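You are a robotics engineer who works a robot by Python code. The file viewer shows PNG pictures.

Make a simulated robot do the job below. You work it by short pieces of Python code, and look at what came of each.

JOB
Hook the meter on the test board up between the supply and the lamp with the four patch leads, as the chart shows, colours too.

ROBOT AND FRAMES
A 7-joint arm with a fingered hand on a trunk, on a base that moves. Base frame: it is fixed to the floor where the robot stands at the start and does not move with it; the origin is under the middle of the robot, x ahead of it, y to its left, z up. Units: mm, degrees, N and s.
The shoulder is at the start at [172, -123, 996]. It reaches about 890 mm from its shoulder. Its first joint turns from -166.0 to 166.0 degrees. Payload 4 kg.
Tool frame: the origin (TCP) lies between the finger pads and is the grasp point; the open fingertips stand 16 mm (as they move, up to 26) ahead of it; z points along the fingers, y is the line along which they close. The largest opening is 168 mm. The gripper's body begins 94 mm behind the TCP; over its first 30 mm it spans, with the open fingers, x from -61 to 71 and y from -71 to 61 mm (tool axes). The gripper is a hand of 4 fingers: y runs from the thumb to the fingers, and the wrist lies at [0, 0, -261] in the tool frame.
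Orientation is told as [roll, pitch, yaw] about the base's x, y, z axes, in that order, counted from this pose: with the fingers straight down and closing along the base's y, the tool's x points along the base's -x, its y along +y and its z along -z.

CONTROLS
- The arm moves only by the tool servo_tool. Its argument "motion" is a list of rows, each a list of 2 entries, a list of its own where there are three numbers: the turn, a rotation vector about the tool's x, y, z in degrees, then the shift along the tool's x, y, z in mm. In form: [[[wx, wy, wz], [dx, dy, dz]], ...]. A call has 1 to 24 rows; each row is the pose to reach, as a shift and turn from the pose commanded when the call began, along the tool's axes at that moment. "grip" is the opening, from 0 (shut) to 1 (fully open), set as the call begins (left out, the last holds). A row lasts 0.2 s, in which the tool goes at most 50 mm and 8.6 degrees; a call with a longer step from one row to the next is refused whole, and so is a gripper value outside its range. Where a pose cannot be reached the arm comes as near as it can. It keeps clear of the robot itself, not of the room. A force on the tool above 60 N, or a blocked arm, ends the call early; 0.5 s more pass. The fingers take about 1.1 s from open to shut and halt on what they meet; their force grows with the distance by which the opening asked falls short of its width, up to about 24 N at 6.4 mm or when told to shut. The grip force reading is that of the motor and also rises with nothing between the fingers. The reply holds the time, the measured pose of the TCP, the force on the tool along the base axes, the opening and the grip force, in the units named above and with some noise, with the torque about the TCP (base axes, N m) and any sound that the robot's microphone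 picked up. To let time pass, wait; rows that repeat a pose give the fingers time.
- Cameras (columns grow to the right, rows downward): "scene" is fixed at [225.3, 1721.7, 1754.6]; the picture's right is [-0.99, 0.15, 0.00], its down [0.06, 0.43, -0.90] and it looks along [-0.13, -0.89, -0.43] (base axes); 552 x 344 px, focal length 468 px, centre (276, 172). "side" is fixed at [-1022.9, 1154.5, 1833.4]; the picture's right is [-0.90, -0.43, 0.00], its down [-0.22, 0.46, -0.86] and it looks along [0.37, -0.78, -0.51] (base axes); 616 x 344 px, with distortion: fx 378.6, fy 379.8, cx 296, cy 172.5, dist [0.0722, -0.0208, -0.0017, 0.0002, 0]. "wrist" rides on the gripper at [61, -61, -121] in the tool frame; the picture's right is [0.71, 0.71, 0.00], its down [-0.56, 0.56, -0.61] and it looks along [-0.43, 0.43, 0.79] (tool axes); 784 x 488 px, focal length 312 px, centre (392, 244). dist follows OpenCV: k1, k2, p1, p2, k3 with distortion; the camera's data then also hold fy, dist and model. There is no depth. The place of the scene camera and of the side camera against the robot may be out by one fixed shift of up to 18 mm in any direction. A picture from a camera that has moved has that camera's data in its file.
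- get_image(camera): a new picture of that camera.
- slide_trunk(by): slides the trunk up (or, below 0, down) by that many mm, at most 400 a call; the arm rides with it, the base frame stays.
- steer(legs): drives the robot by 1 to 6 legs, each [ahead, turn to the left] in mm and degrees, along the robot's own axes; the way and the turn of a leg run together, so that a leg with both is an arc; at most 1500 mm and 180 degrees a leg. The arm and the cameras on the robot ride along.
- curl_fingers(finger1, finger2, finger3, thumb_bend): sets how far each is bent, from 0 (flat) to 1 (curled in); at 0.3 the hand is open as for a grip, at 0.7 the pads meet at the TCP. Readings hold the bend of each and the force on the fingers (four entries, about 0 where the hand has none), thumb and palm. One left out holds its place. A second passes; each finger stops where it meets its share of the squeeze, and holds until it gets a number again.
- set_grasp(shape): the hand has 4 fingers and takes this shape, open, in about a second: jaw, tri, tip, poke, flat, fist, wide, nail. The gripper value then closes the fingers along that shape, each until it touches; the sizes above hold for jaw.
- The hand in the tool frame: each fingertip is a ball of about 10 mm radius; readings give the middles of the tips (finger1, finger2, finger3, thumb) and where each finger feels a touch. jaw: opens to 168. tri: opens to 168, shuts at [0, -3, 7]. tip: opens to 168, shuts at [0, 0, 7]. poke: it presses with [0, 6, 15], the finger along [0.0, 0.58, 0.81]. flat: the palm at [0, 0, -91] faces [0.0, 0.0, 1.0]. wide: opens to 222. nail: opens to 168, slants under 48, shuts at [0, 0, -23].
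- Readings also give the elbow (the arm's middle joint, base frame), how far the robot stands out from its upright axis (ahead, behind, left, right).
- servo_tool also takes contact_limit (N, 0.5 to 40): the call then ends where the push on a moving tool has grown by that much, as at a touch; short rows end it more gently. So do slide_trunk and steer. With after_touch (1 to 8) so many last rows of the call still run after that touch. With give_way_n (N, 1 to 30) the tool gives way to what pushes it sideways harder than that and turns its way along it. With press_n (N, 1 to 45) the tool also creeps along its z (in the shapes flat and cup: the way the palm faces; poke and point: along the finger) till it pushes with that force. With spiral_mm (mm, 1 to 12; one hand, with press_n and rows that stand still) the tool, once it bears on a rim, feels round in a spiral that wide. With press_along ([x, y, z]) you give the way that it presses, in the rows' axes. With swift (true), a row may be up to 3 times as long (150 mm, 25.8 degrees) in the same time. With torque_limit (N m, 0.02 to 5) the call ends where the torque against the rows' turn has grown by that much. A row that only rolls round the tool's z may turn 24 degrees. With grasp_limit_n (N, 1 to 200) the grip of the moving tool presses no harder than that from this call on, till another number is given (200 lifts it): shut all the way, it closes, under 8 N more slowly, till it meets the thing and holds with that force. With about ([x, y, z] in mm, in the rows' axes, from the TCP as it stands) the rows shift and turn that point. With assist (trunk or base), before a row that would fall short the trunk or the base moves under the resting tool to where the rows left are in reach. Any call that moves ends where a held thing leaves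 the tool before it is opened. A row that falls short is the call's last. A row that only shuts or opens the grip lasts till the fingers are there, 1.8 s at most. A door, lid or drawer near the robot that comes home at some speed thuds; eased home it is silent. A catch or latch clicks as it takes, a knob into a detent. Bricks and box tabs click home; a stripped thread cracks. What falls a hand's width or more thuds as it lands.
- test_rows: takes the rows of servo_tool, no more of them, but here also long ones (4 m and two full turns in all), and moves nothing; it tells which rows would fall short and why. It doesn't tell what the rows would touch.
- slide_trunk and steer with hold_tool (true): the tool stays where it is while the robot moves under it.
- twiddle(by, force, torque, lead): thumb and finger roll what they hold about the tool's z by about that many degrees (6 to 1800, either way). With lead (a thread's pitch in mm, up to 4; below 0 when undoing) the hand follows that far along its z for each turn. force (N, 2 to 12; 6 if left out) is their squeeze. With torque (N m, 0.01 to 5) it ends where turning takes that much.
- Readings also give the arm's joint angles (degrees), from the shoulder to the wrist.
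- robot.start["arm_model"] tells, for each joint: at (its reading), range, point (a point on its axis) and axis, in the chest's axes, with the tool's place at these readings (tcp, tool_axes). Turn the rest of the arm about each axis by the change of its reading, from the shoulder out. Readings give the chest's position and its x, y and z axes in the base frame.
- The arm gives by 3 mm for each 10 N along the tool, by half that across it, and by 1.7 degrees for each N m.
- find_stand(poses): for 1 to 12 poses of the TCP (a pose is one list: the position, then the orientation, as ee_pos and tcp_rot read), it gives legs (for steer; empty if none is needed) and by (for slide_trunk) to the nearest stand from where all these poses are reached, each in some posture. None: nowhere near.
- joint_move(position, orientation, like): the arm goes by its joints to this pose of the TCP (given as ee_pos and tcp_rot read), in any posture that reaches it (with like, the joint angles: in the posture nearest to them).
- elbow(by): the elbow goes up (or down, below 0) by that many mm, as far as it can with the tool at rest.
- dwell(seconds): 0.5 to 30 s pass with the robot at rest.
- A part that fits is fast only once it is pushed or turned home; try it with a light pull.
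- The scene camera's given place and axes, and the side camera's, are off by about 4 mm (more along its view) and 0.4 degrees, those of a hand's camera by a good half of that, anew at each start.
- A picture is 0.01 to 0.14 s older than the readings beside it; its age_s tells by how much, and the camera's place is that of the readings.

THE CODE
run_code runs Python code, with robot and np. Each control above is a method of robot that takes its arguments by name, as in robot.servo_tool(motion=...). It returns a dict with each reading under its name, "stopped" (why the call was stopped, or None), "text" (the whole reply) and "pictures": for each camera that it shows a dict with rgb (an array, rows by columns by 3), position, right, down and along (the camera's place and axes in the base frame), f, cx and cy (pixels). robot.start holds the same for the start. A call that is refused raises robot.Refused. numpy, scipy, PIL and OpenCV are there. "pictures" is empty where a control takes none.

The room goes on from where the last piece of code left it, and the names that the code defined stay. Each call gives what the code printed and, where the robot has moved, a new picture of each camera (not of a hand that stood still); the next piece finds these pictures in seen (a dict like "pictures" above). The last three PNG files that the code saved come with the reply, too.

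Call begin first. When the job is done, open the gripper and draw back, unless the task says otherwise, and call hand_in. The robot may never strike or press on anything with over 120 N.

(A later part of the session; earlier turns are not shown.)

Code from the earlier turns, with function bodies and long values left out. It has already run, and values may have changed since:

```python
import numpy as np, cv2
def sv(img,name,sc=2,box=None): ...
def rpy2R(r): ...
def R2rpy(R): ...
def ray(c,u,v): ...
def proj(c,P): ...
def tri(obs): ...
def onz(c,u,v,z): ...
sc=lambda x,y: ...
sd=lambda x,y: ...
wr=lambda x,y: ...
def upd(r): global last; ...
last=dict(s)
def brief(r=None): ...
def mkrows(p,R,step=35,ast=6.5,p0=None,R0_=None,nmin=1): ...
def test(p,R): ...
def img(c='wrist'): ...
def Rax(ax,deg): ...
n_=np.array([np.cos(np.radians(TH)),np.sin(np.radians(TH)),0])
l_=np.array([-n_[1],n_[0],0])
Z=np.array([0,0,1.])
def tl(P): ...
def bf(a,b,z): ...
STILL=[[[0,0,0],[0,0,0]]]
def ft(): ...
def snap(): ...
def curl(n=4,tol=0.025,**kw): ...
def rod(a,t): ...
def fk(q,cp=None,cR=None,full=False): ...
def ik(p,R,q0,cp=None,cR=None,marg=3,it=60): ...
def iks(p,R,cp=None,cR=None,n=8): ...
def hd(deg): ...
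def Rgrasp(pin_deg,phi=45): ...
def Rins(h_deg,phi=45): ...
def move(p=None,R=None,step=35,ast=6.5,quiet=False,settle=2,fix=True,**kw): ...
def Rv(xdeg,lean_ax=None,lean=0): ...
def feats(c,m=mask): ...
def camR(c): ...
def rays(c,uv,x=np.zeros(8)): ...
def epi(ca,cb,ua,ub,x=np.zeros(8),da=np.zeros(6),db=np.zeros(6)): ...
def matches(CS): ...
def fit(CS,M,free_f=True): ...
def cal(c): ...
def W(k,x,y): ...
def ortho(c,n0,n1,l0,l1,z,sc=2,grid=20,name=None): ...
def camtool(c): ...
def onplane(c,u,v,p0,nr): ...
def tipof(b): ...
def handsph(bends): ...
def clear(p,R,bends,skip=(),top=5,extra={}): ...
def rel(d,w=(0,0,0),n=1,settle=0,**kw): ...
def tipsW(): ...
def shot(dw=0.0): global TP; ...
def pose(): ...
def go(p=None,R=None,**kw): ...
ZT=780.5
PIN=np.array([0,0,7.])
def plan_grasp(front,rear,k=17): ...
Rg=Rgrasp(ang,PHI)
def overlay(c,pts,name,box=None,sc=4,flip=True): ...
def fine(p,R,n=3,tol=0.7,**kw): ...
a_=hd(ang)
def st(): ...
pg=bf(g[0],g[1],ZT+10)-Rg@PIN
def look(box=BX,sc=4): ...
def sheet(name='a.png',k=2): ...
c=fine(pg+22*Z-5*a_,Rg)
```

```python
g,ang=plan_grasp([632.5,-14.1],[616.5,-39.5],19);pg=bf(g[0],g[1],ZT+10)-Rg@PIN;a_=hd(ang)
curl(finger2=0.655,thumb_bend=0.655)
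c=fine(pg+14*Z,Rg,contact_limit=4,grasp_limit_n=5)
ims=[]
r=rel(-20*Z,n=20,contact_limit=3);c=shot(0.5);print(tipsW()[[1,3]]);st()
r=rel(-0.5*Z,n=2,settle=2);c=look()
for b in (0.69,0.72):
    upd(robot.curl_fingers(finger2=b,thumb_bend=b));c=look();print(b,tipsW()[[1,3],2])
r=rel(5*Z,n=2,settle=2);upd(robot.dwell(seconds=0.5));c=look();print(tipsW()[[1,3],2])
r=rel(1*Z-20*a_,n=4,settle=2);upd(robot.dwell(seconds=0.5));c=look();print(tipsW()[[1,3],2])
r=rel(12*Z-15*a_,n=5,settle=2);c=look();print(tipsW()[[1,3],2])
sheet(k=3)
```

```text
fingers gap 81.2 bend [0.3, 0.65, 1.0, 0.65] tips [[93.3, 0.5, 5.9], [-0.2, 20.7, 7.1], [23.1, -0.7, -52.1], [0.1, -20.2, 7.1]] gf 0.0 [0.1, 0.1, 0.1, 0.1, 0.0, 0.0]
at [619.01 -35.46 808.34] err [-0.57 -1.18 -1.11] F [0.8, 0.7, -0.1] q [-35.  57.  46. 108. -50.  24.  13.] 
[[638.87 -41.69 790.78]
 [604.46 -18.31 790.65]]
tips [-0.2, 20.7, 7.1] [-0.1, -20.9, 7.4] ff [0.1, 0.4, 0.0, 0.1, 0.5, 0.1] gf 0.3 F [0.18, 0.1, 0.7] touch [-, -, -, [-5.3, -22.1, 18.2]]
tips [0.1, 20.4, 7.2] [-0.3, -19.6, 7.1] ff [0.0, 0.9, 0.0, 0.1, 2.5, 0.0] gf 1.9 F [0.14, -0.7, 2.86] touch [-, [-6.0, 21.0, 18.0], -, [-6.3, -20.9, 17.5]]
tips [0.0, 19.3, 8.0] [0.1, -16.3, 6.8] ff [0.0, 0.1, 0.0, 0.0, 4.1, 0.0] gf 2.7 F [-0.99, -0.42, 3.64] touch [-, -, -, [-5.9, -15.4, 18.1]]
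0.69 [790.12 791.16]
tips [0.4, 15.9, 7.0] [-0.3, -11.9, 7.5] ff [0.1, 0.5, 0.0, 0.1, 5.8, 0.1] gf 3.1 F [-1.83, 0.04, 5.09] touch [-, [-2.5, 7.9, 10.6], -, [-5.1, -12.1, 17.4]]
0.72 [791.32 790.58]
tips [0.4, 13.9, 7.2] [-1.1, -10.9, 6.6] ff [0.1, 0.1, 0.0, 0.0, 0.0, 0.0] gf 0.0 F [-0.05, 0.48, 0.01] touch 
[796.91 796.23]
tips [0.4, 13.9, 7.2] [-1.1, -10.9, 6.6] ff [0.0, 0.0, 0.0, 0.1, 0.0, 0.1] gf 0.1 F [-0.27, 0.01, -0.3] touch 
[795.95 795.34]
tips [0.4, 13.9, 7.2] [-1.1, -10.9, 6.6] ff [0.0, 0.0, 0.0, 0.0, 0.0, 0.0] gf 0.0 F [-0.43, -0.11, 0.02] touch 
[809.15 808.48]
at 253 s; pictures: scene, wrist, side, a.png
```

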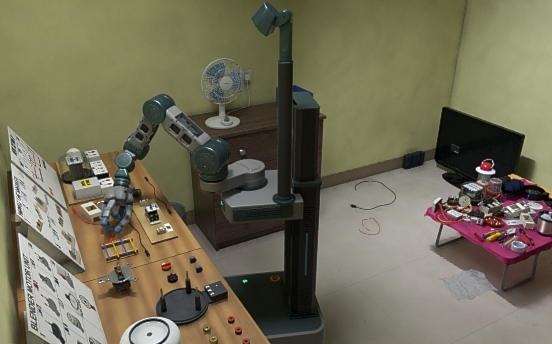

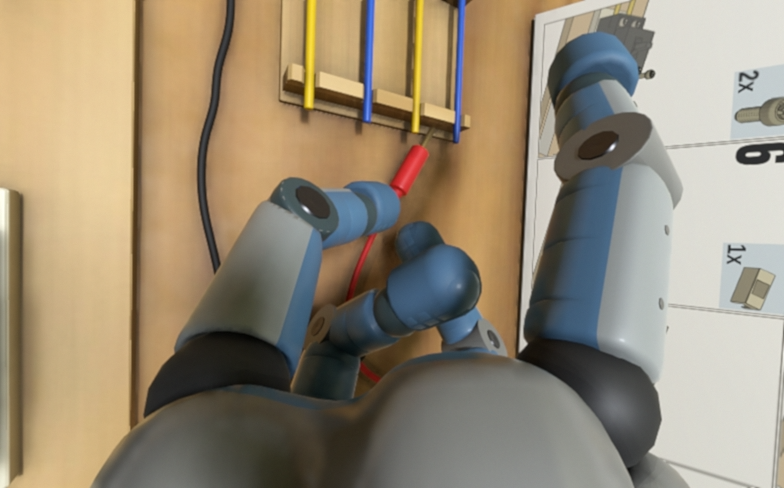

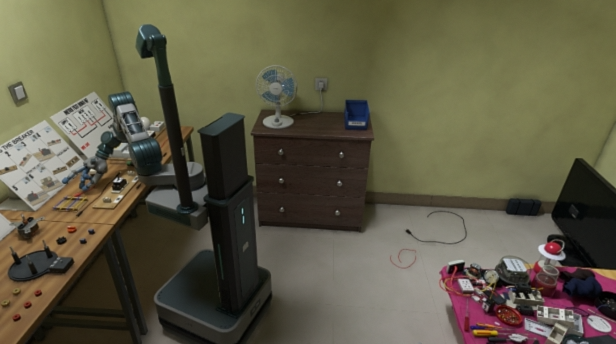

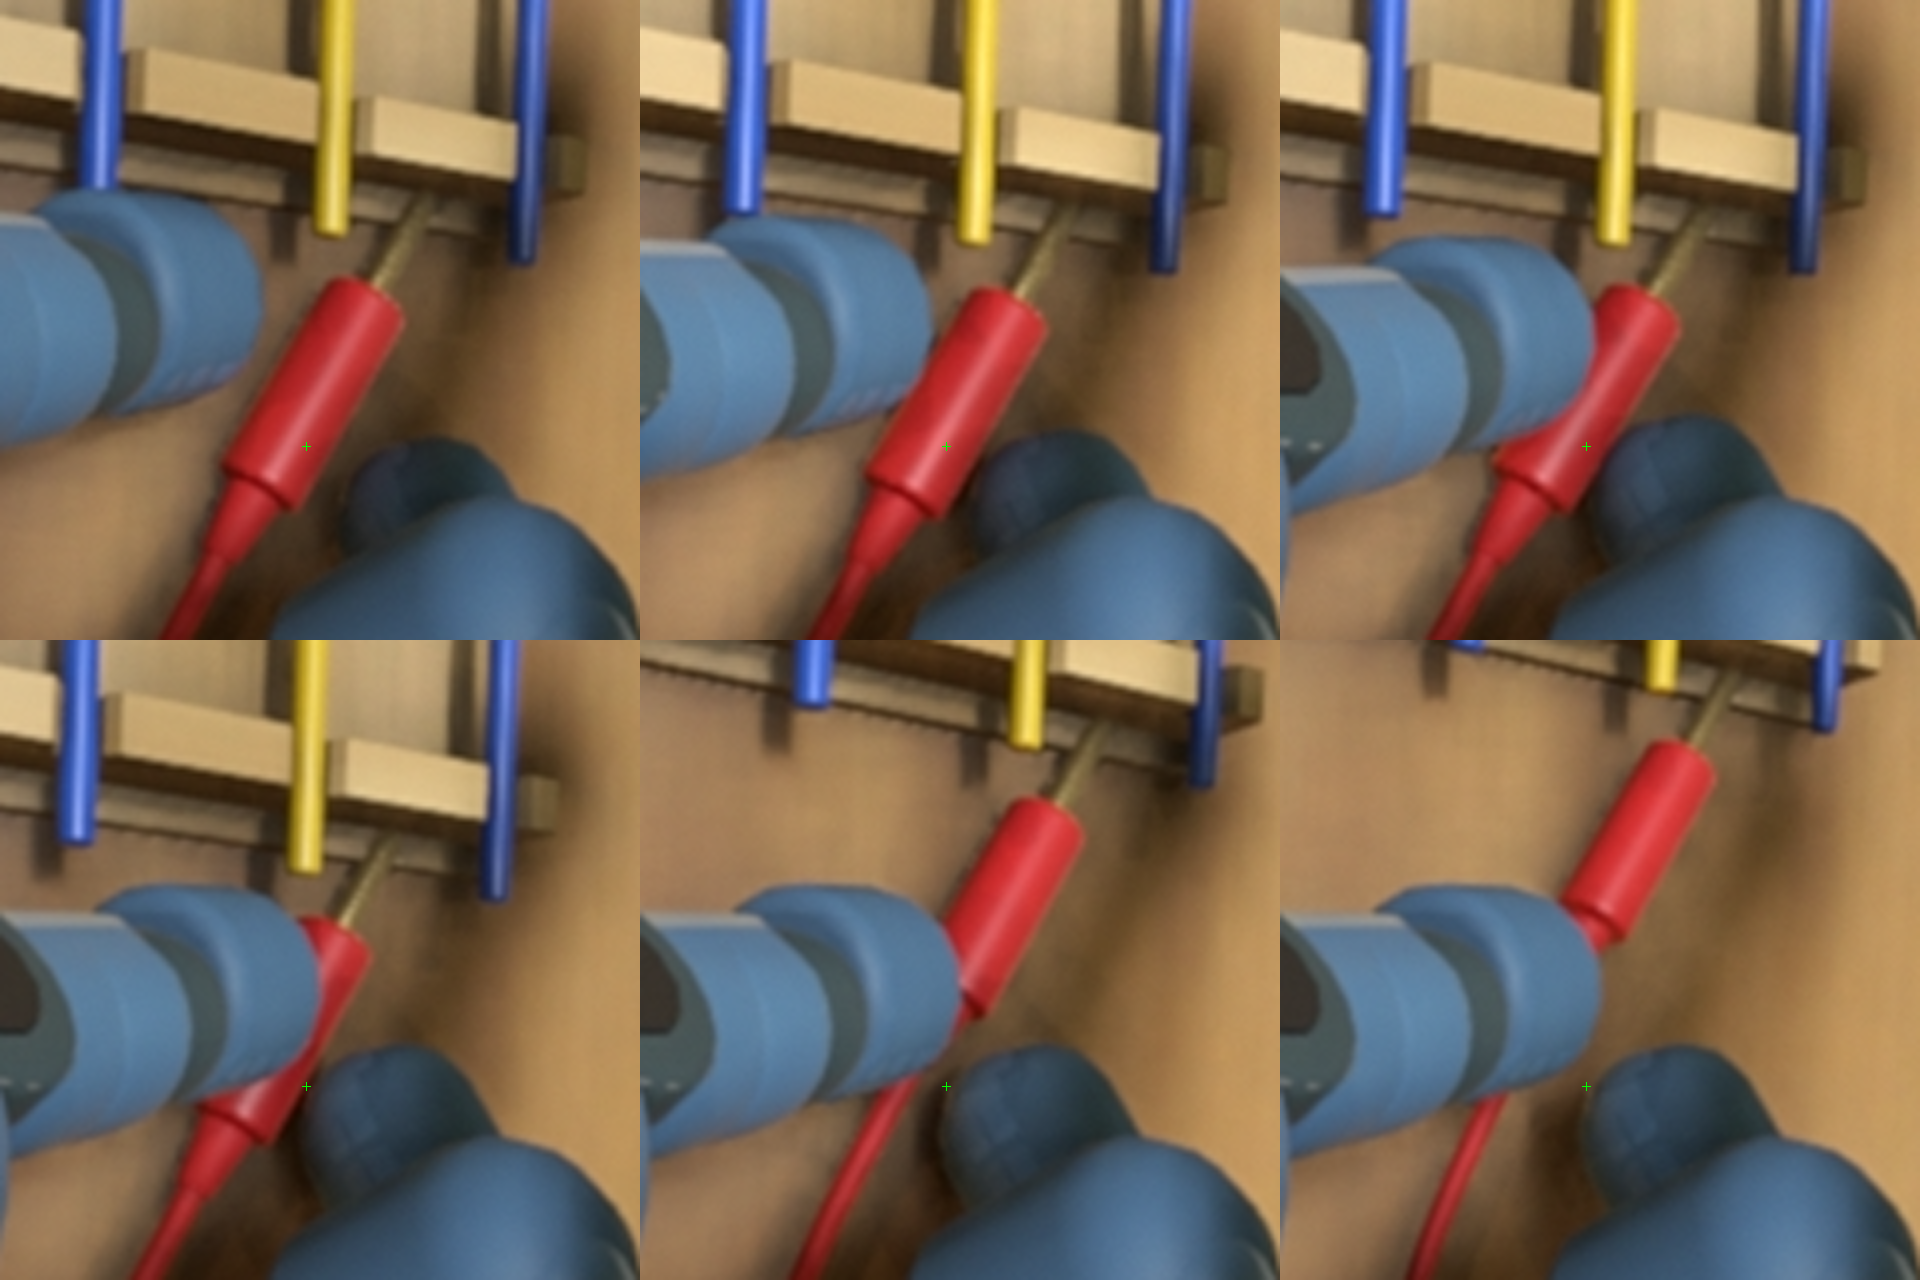

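```python
curl(finger2=0.66,thumb_bend=0.66)
pg=pg+0.5*hd(ang+90)*0
c=fine(pg+14*Z,Rg,contact_limit=4,grasp_limit_n=6)
ims=[]
r=rel(-20*Z,n=20,contact_limit=2);c=shot(0.5);print(tipsW()[[1,3]]);st()
r=rel(0.4*Z,n=1,settle=2);c=look();print(tipsW()[[1,3],2])
for b in (0.72,0.72):
    upd(robot.curl_fingers(finger2=b,thumb_bend=b));c=look();print(b,tipsW()[[1,3],2])
r=rel(5*Z,n=2,settle=2);upd(robot.dwell(seconds=0.5));c=look();print(tipsW()[[1,3],2])
r=rel(1*Z-20*a_,n=4,settle=2);upd(robot.dwell(seconds=0.5));c=look();print(tipsW()[[1,3],2])
r=rel(12*Z-15*a_,n=5,settle=2);c=look();print(tipsW()[[1,3],2])
sheet(k=3)
```

```text
fingers gap 80.6 bend [0.3, 0.66, 1.0, 0.67] tips [[93.3, 0.5, 5.9], [-0.3, 19.0, 7.0], [23.1, -0.7, -52.1], [-0.3, -16.5, 7.6]] gf 0.0 [0.0, 0.0, 0.0, 0.0, 0.0, 0.1]
at [618.99 -35.58 809.84] err [-0.6  -1.3   0.39] F [-0.8, 0.0, -0.7] q [-34.  56.  45. 110. -50.  24.  13.] 
[[637.39 -41.51 790.61]
 [607.22 -20.96 790.32]]
tips [0.3, 18.0, 6.7] [0.0, -18.5, 6.9] ff [0.0, 0.6, 0.0, 0.1, 0.0, 0.0] gf 0.0 F [0.01, 0.04, 0.41] touch [-, [-6.2, 17.4, 17.4], -, -]
tips [0.3, 18.0, 6.7] [0.0, -18.5, 6.9] ff [0.0, 0.0, 0.0, 0.0, 0.1, 0.0] gf 0.0 F [0.02, -0.26, 0.15] touch 
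[792.44 792.16]
tips [0.0, 13.8, 7.1] [0.0, -11.0, 6.6] ff [0.0, 1.1, 0.0, 0.0, 2.2, 0.1] gf 2.4 F [0.02, 0.02, 0.37] touch [-, [-3.7, 7.3, 9.2], -, [-1.9, -3.5, 10.2]]
0.72 [792.28 792.67]
tips [-0.8, 16.0, 8.2] [0.9, -7.0, 5.1] ff [0.1, 3.5, 0.0, 0.0, 4.8, 0.1] gf 4.1 F [-0.56, 0.17, 1.44] touch [-, [-2.0, 9.1, 8.7], -, [-2.6, 0.3, 7.7]]
0.72 [791.03 794.46]
tips [0.0, 10.9, 6.6] [0.4, -5.7, 4.4] ff [0.1, 0.1, 0.0, 0.0, 0.0, 0.1] gf 0.1 F [0.19, 0.04, -0.08] touch 
[797.21 799.06]
tips [0.0, 10.9, 6.6] [0.4, -5.7, 4.4] ff [0.0, 0.0, 0.0, 0.1, 0.0, 0.0] gf 0.1 F [0.12, 0.01, 0.45] touch 
[798.32 800.18]
tips [0.0, 10.9, 6.6] [0.4, -5.7, 4.4] ff [0.1, 0.1, 0.1, 0.0, 0.0, 0.1] gf 0.1 F [-0.25, 0.06, -0.1] touch 
[811.35 813.16]
at 270 s; pictures: scene, wrist, side, a.png
```

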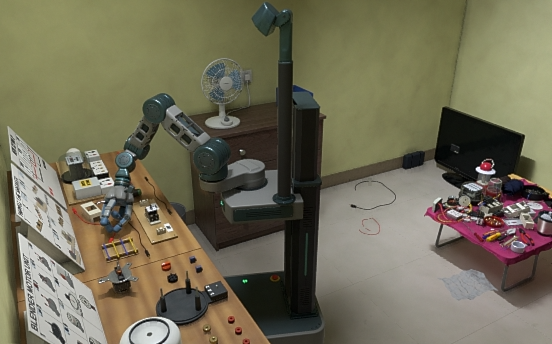

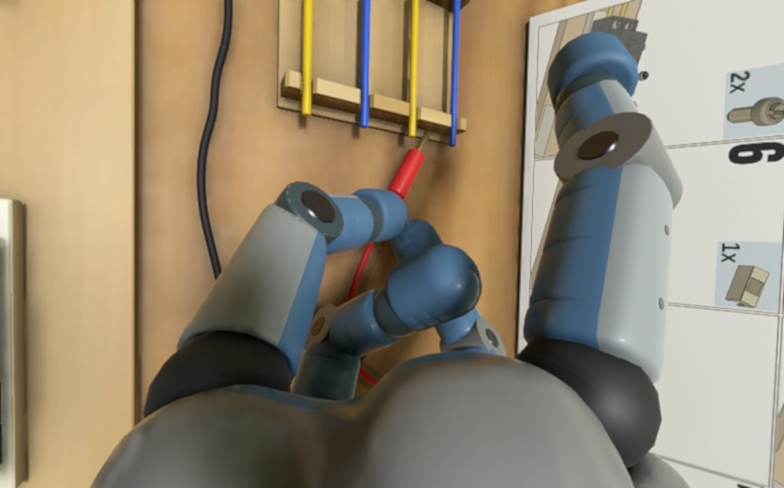

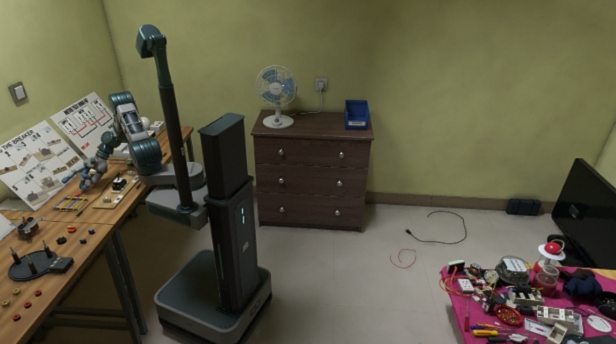

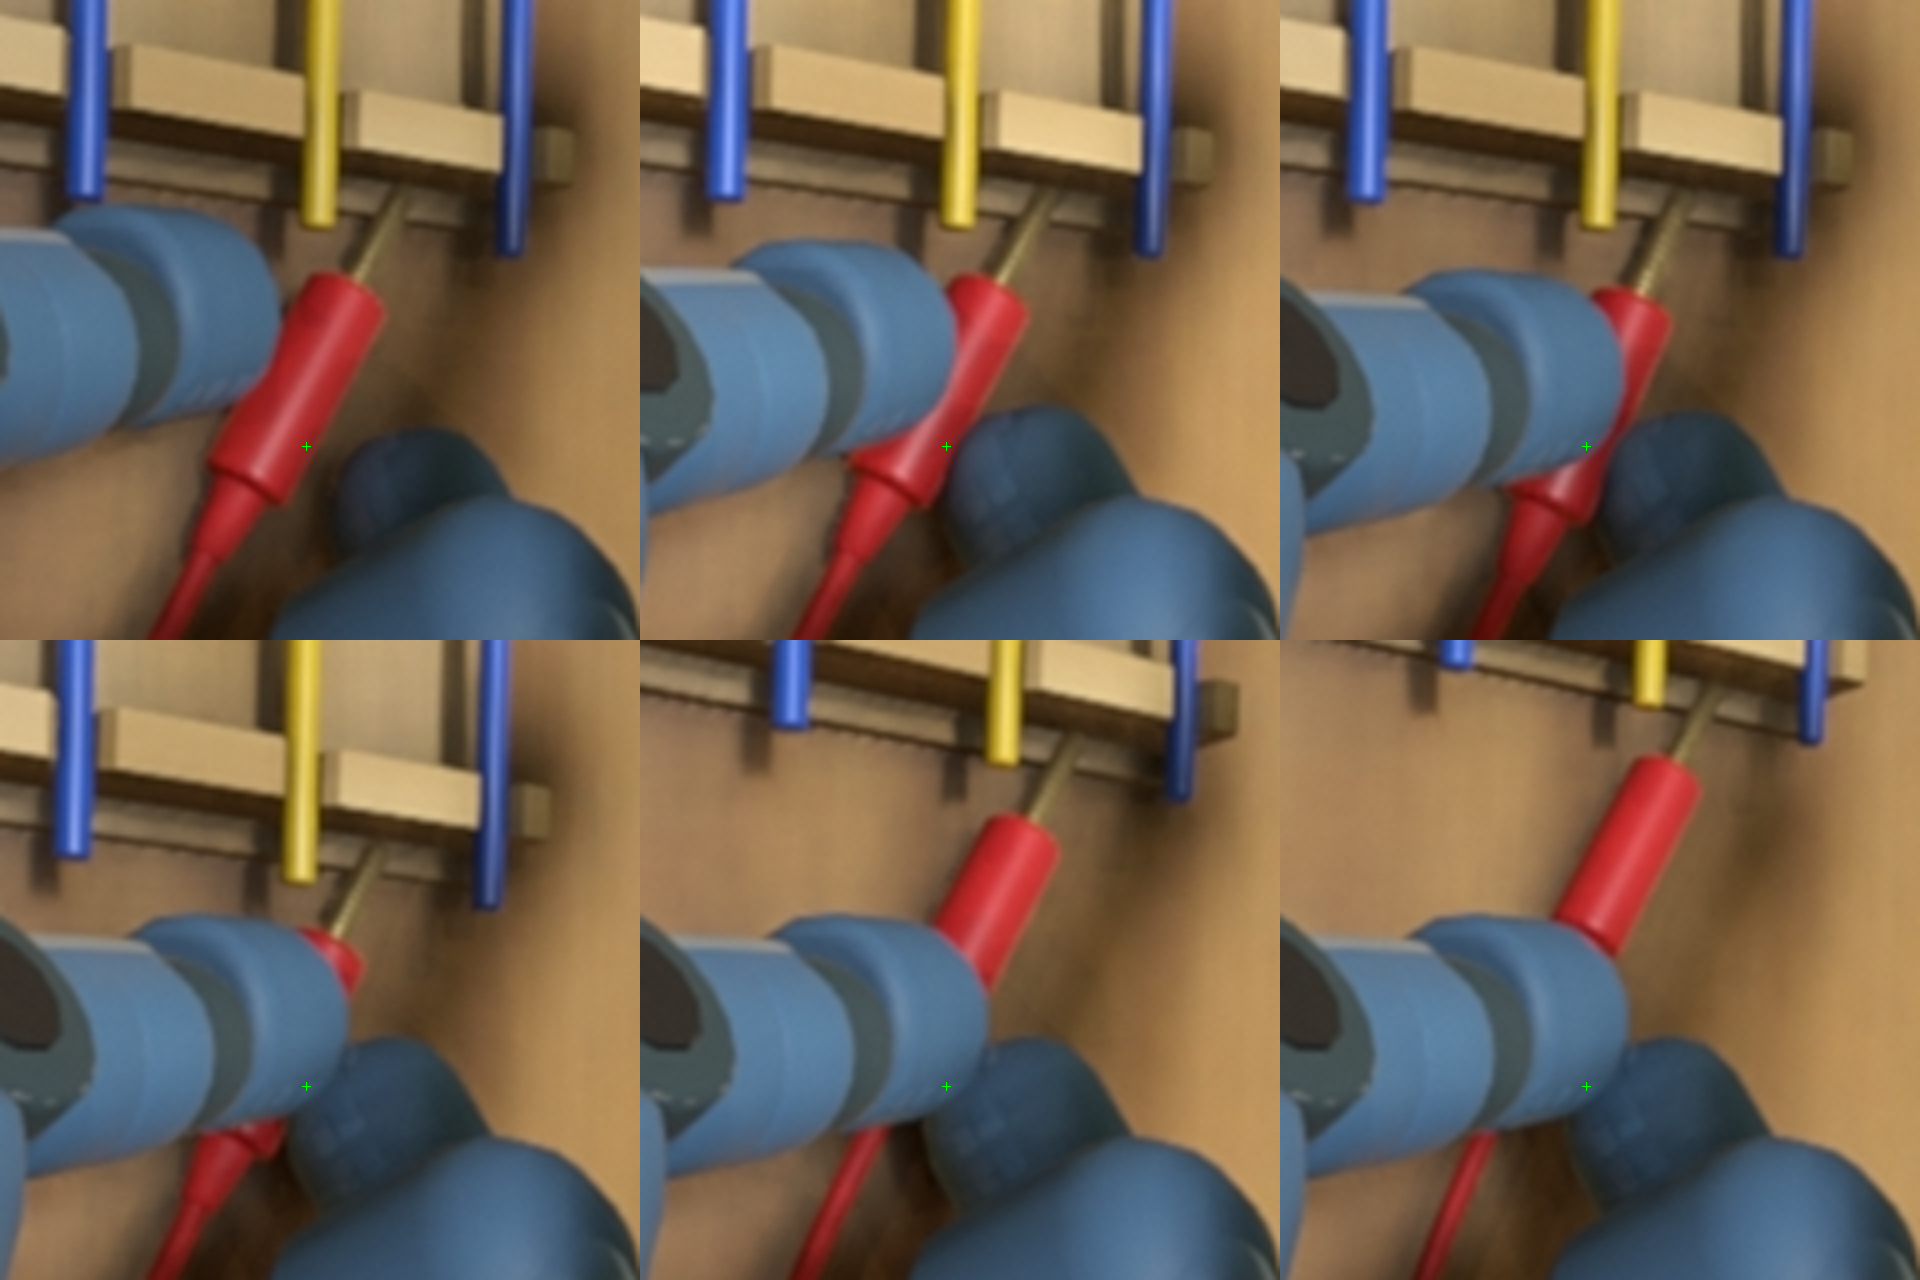

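```python
r=rel(70*Z,n=4,settle=1)
upd(robot.curl_fingers(finger2=0.4,thumb_bend=0.4));curl(finger3=0.3)
Rp=Rv(ang)
c=go(bf(g[0],g[1],900),Rp)
upd(robot.set_grasp(shape='tip'));upd(robot.servo_tool(motion=STILL*4,grip=24/168));ft()
print(clear(bf(g[0],g[1],ZT+17),Rp,[.05,.645,.05,.645],top=6))
c=fine(bf(g[0],g[1],ZT+40),Rp)
ortho(c,590,690,-80,30,ZT+6,8,10,name='a.png');print(tipsW())
```

```text
fingers gap 103.8 bend [0.3, 0.49, 0.79, 0.4] tips [[93.3, 0.5, 5.9], [0.4, 52.6, 10.6], [0.3, 0.3, -16.7], [-0.1, -72.6, 6.3]] gf 0.1 [0.1, 0.0, 0.0, 0.1, 0.0, 0.0]
at [623.68 -31.59 901.83] err [ 1.31 -1.4   1.83] 0.3 F [1.3, 0.5, -0.3] q [-45.  34.  28.  91.   0.  61.  22.] 
tip gap 23.7 bend [0.05, 0.64, 0.04, 0.64] tips [[123.7, 0.2, -12.7], [0.0, 20.7, 6.9], [-124.1, 0.5, -12.7], [-0.5, -21.2, 6.8]] gf 0.1 [0.0, 0.0, 0.0, 0.1, 0.1, 0.0]
[(-0.5, 'rack', 'f4dist0.2'), (0.5, 'table', 'f2tip'), (0.5, 'table', 'f4tip'), (9.6, 'table', 'f4dist0.2'), (44.4, 'chart', 'f1tip'), (55.3, 'brkboard', 'f3tip')]
at [622.28 -30.72 820.42] err [-0.09 -0.54 -0.08] F [0.9, -0.3, -0.4] q [-47.  37.  37.  94.   0.  49.  21.] 
[[ 688.41   73.84  832.95]
 [ 639.8   -41.79  813.6 ]
 [ 556.46 -135.91  833.29]
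 [ 604.1   -19.86  813.54]]
at 286 s; pictures: scene, wrist, side, a.png
```

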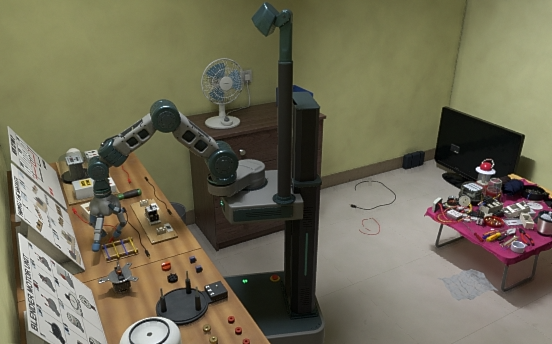

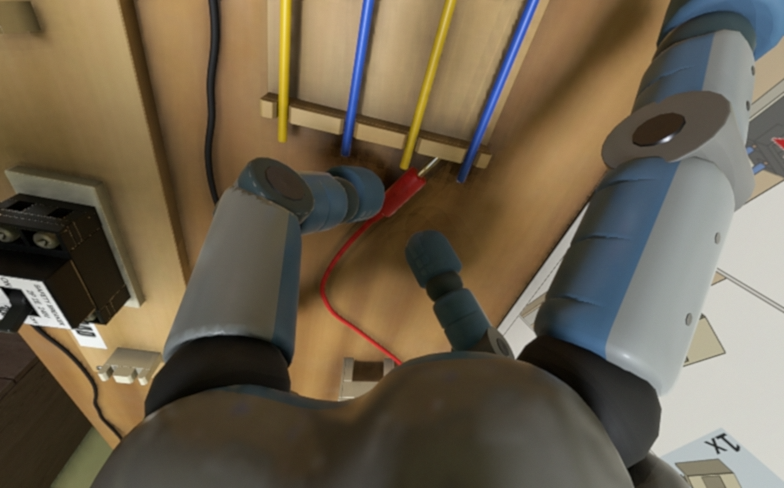

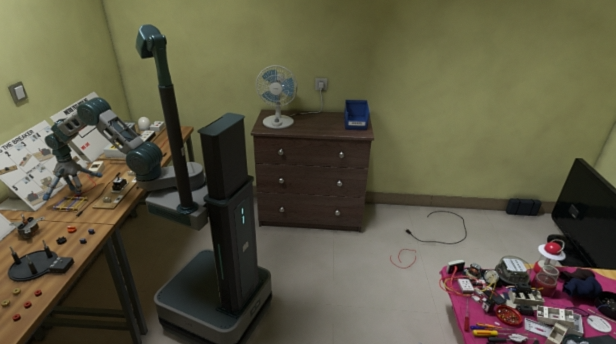

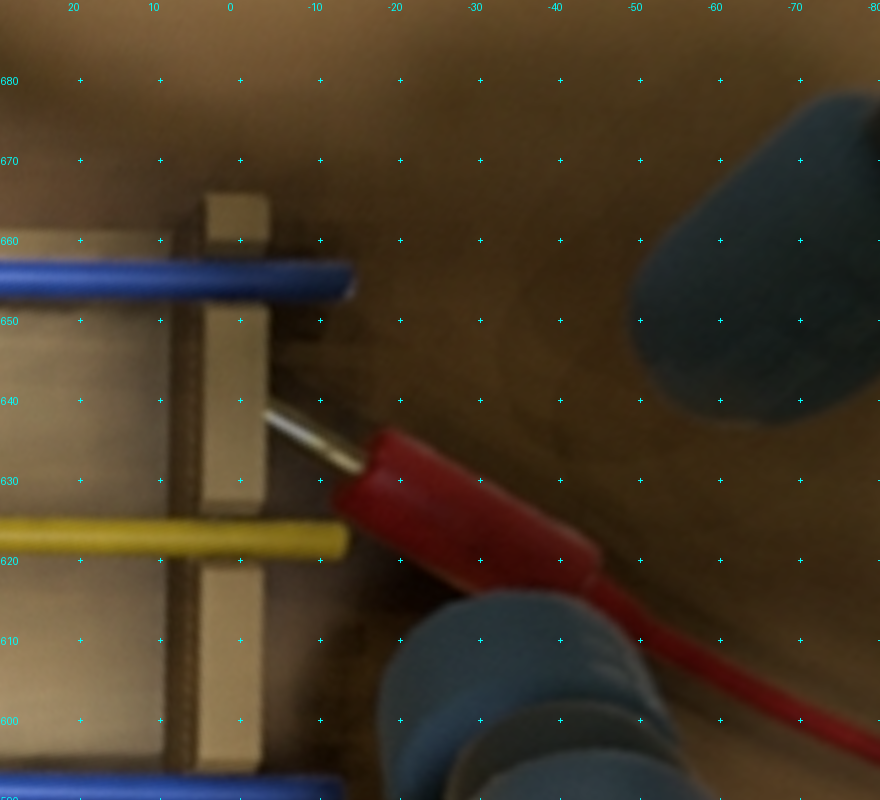

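```python
g=np.array([620.3,-33.8]);Rp=Rv(70)
c=fine(bf(g[0],g[1],ZT+32),Rp)
ims=[]
r=rel(-22*Z,n=22,contact_limit=2.5);c=shot(0.5);print(tipsW()[[1,3]]);c=look()
r=upd(robot.servo_tool(motion=STILL*3,grip=0,grasp_limit_n=6,press_n=3));brief();c=look();print(tipsW()[[1,3],2])
r=rel(6*Z,n=1,settle=1);brief();c=look();print(tipsW()[[1,3],2])
r=rel(2*Z-25*a_,n=4,settle=1);brief();c=look();print(tipsW()[[1,3],2])
r=rel(12*Z-15*a_,n=3,settle=2);brief();c=look();print(tipsW()[[1,3],2])
upd(robot.dwell(seconds=3));c=look()
sheet(k=3)
```

```text
at [619.88 -33.76 813.24] err [-0.42  0.04  0.74] F [0.2, 0.2, -0.2] q [-46.  36.  37.  96.   0.  48.   9.] 
[[640.06 -42.36 790.52]
 [599.2  -28.02 790.65]]
tips [0.1, 22.1, 6.8] [-0.5, -21.2, 6.8] ff [0.0, 0.1, 0.0, 0.0, 0.3, 0.0] gf 0.1 F [0.08, -0.01, 0.39] touch [-, -, -, [0.4, -21.6, 18.4]]
t 293.7 p [590.0, 190.7, 798.9] rot [-0.1, 0.1, -89.2] F [0.0, 1.1, 1.9] T [0.06, 0.0, -0.06] gap 9.2 gf 4.7 stop None
tips [-0.3, 14.3, 6.4] [-0.6, -11.3, 5.9] ff [1.0, 4.5, 0.0, 0.0, 4.4, 0.0] gf 4.7 F [-0.25, -0.14, 2.83] touch [[117.3, -4.1, -0.8], [1.1, 6.5, 9.4], -, [-0.9, -5.7, 8.5]]
[789.46 790.04]
t 294.8 p [589.1, 191.3, 802.5] rot [-0.2, 0.3, -89.2] F [1.5, 0.6, 2.0] T [0.21, 0.04, -0.04] gap 8.1 gf 5.9 stop None
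tips [0.3, 7.7, 4.4] [0.1, -9.4, 4.4] ff [2.0, 0.1, 0.0, 0.0, 0.1, 0.1] gf 5.9 F [1.5, 0.6, 2.0] touch [[109.0, -2.7, 5.2], -, -, -]
[798.16 798.23]
t 295.8 p [590.5, 185.6, 805.1] rot [0.0, 0.9, -89.2] F [-0.5, 0.5, 3.3] T [0.4, 0.02, 0.02] gap 5.7 gf 6.3 stop stopped in row 3: the held thing left the tool; the commanded pose is now the measured one
tips [0.5, 6.7, 4.1] [-0.3, -8.5, 4.7] ff [3.5, 0.1, 0.0, 0.0, 0.0, 0.0] gf 6.3 F [-0.5, 0.5, 3.3] touch [[105.1, 0.8, 8.8], -, -, -]
[801.34 800.79]
t 297.6 p [586.0, 171.0, 816.2] rot [-0.1, 0.3, -89.2] F [0.3, 0.3, -0.3] T [0.0, 0.01, -0.03] gap 0.0 gf 6.3 stop None
tips [-0.1, 8.0, 6.4] [-0.6, -6.1, 6.9] ff [0.0, 0.0, 0.1, 0.0, 0.0, 0.0] gf 6.3 F [0.08, -0.42, 0.36] touch 
[808.42 807.98]
tips [-1.2, 7.4, 6.3] [0.8, -5.9, 6.3] ff [0.0, 0.0, 0.0, 0.1, 0.0, 0.1] gf 6.1 F [0.08, -0.07, 0.03] touch
at 301 s; pictures: scene, wrist, side, a.png
```

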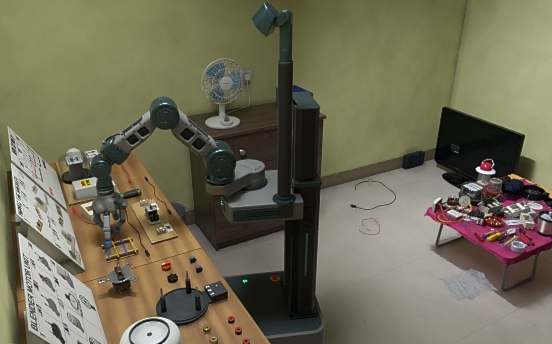

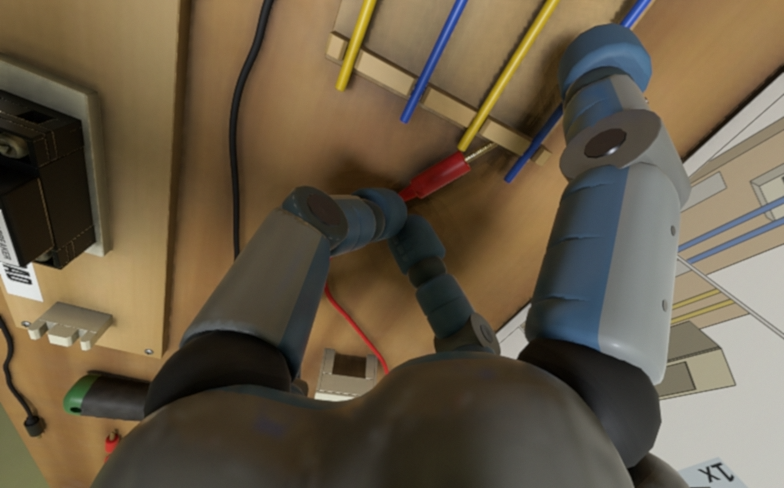

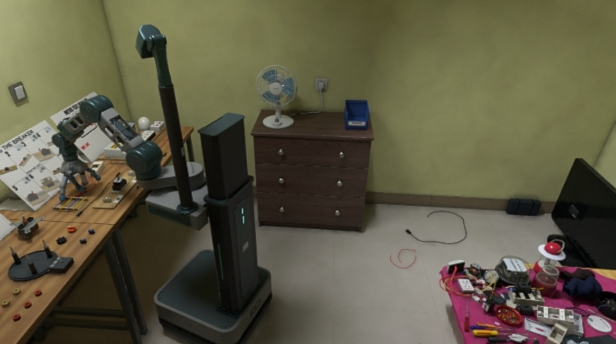

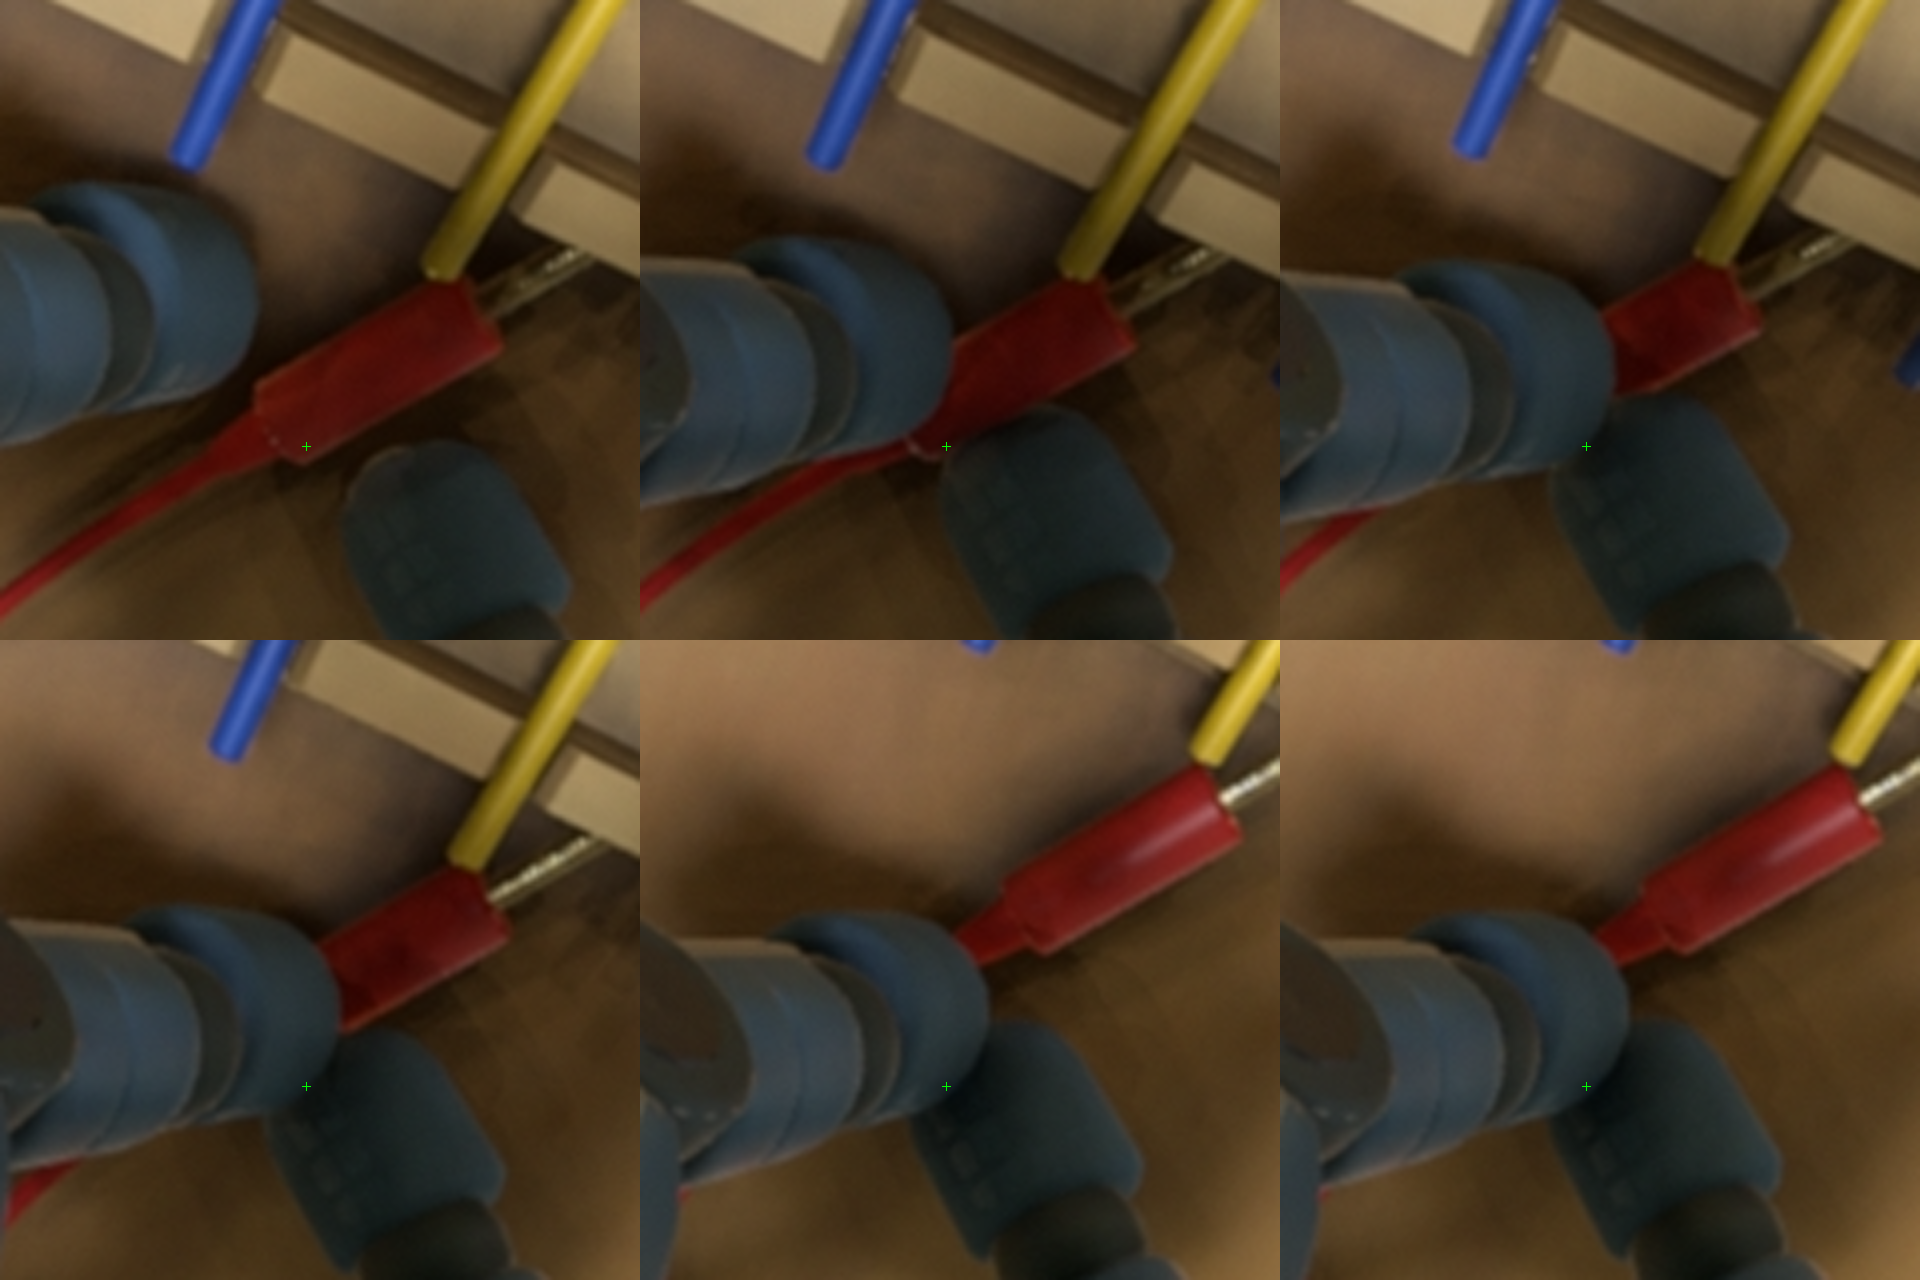

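```python
r=rel(90*Z,n=5,settle=1)
upd(robot.servo_tool(motion=STILL*2,grip=24/168,grasp_limit_n=200));ft()
c=go(bf(560,-30,960),Rv(110))
sv(c['rgb'][::-1,::-1],'b.png',1.5)
for xd in(90,-90): print(xd,test(bf(367,-477,900),Rv(xd))[:150],clear(bf(367,-477,797),Rv(xd),[.3,.645,.3,.645],top=5))
c=go(bf(420,-380,960),Rv(90))
c=fine(bf(367,-477,850),Rv(90))
ortho(c,310,410,-540,-420,ZT+6,8,10,name='a.png');print(tipsW())
```

```text
tip gap 22.9 bend [0.05, 0.64, 0.05, 0.64] tips [[123.5, -0.2, -12.0], [0.1, 21.9, 7.5], [-124.7, 0.1, -12.1], [-0.1, -21.5, 7.0]] gf 0.1 [0.0, 0.1, 0.0, 0.0, 0.0, 0.0]
at [560.39 -31.51 959.57] err [ 0.39 -1.51 -0.43] 0.3 F [-0.4, 0.6, 0.1] q [-41.  31.  10. 105.  -1.  66. -30.] 
90 every row is in reach
fingertips at the last pose, as now bent (base frame): [[469.0, -196.0, 913.0], [535.0, -304.0, 895.0], [559.0, -428.0, 914.0],  [(0.0, 'table', 'f1tip'), (0.0, 'table', 'f2tip'), (0.0, 'table', 'f3tip'), (50.9, 'sdr', 'f1tip'), (81.6, 'supT', 'f2dist1.0')]
-90 would fall short: row 9 (row 9: joint 5, 7 at its end (1 is at the shoulder); short by 13.0 mm and 4.0 degrees; another posture of the arm reaches the [(0.0, 'table', 'f1tip'), (0.0, 'table', 'f2tip'), (0.0, 'table', 'f3tip'), (50.9, 'sdr', 'f3tip'), (81.6, 'supT', 'f4dist1.0')]
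at [ 419.49 -381.57  958.28] err [-0.51 -1.57 -1.72] 0.2 F [0.2, 0.3, -0.2] q [ -7.  43.  14.  99.  -0.  67. -58.] 
clock: 309.9
ee_pos: [514.1, -309.3, 855.0]
tcp_rot: [0.0, 0.0, -68.8]
wrist_force: [-0.6, 0.1, -0.8]
mean force: [0.52, -0.4, -0.35]
ft_torque: [-0.04, 0.0, 0.02]
finger_gap: 22.9
gripper_force: 0.0

Traceback (most recent call last):
  File "code35", line 8, in <module>
    c=fine(bf(367,-477,850),Rv(90))
  File "code23", line 4, in fine
    c=go(p,R,quiet=True,**kw)
  File "code18", line 23, in go
    move(p,R,quiet=True,**kw);c=shot()
    ~~~~^^^^^^^^^^^^^^^^^^^^^
  File "code11", line 17, in move
    print(r['text'][:200]); raise RuntimeError('move fell short')
                            ^^^^^^^^^^^^^^^^^^^^^^^^^^^^^^^^^^^^^
RuntimeError: move fell short
at 310 s; pictures: scene, wrist, side, b.png
```

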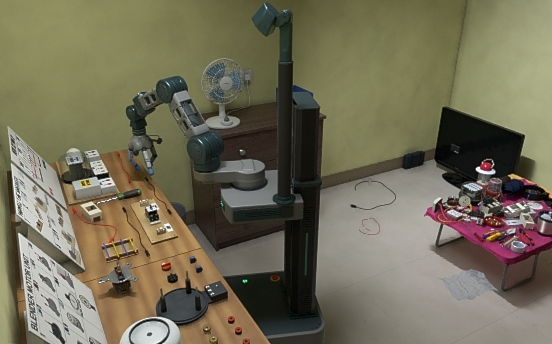

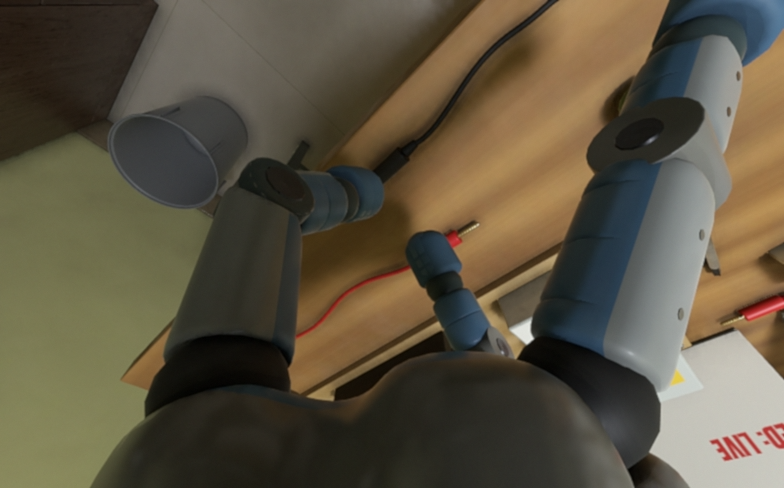

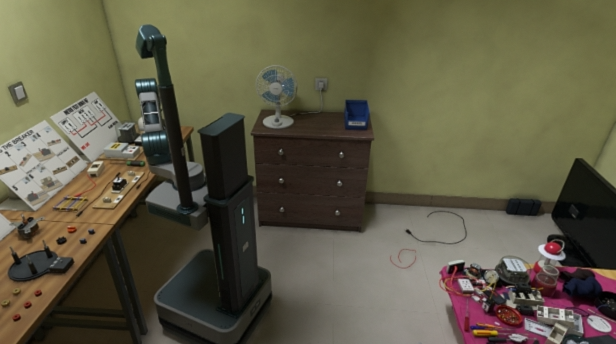

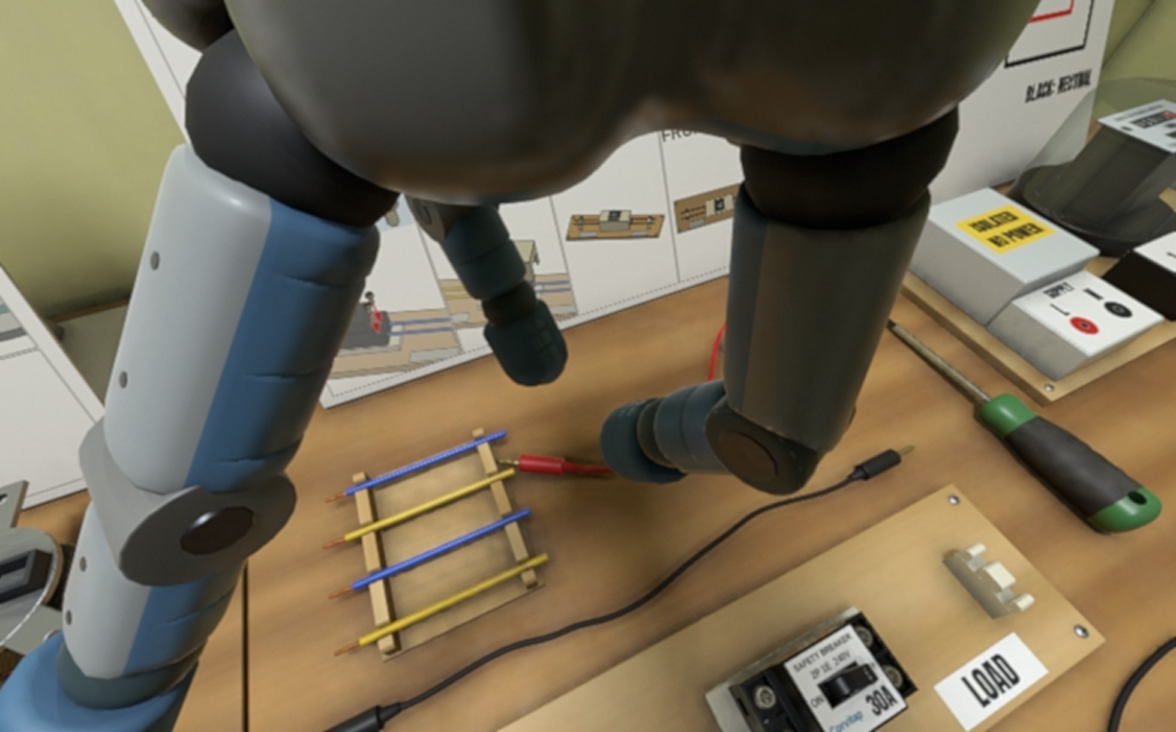

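```python
def move(p=None,R=None,step=35,ast=6.5,quiet=False,settle=2,**kw):
    p0,Rc=pose()
    if p is None:p=p0
    if R is None:R=Rc
    p=np.array(p,float);R=np.array(R,float)
    for it in range(8):
        rows=mkrows(p,R,step,ast)
        done=len(rows)<=24-settle
        rows=rows[:24-settle];rows+=[rows[-1]]*settle
        r=upd(robot.servo_tool(motion=rows,**kw))
        if r['stopped'] or done:break
    e=np.linalg.norm(np.array(r['ee_pos'])-p)
    if e>11 and not r['stopped'] or (r['stopped'] and 'contact_limit' not in kw):
        print(r['text']); raise RuntimeError('move fell short')
    return r
c=fine(bf(367,-477,825),Rv(90))
ortho(c,320,410,-530,-420,ZT+6,8,10,name='a.png');print(tipsW())
```

```text
at [ 367.18 -476.62  823.39] err [ 0.18  0.38 -1.61] F [0.1, -0.2, -0.2] q [  2.  46.  36.  96.  -0.  49. -68.] 
[[ 366.61 -353.11  835.24]
 [ 389.08 -476.47  815.9 ]
 [ 367.63 -601.31  835.64]
 [ 345.68 -476.79  816.39]]
at 312 s; pictures: scene, wrist, side, a.png
```

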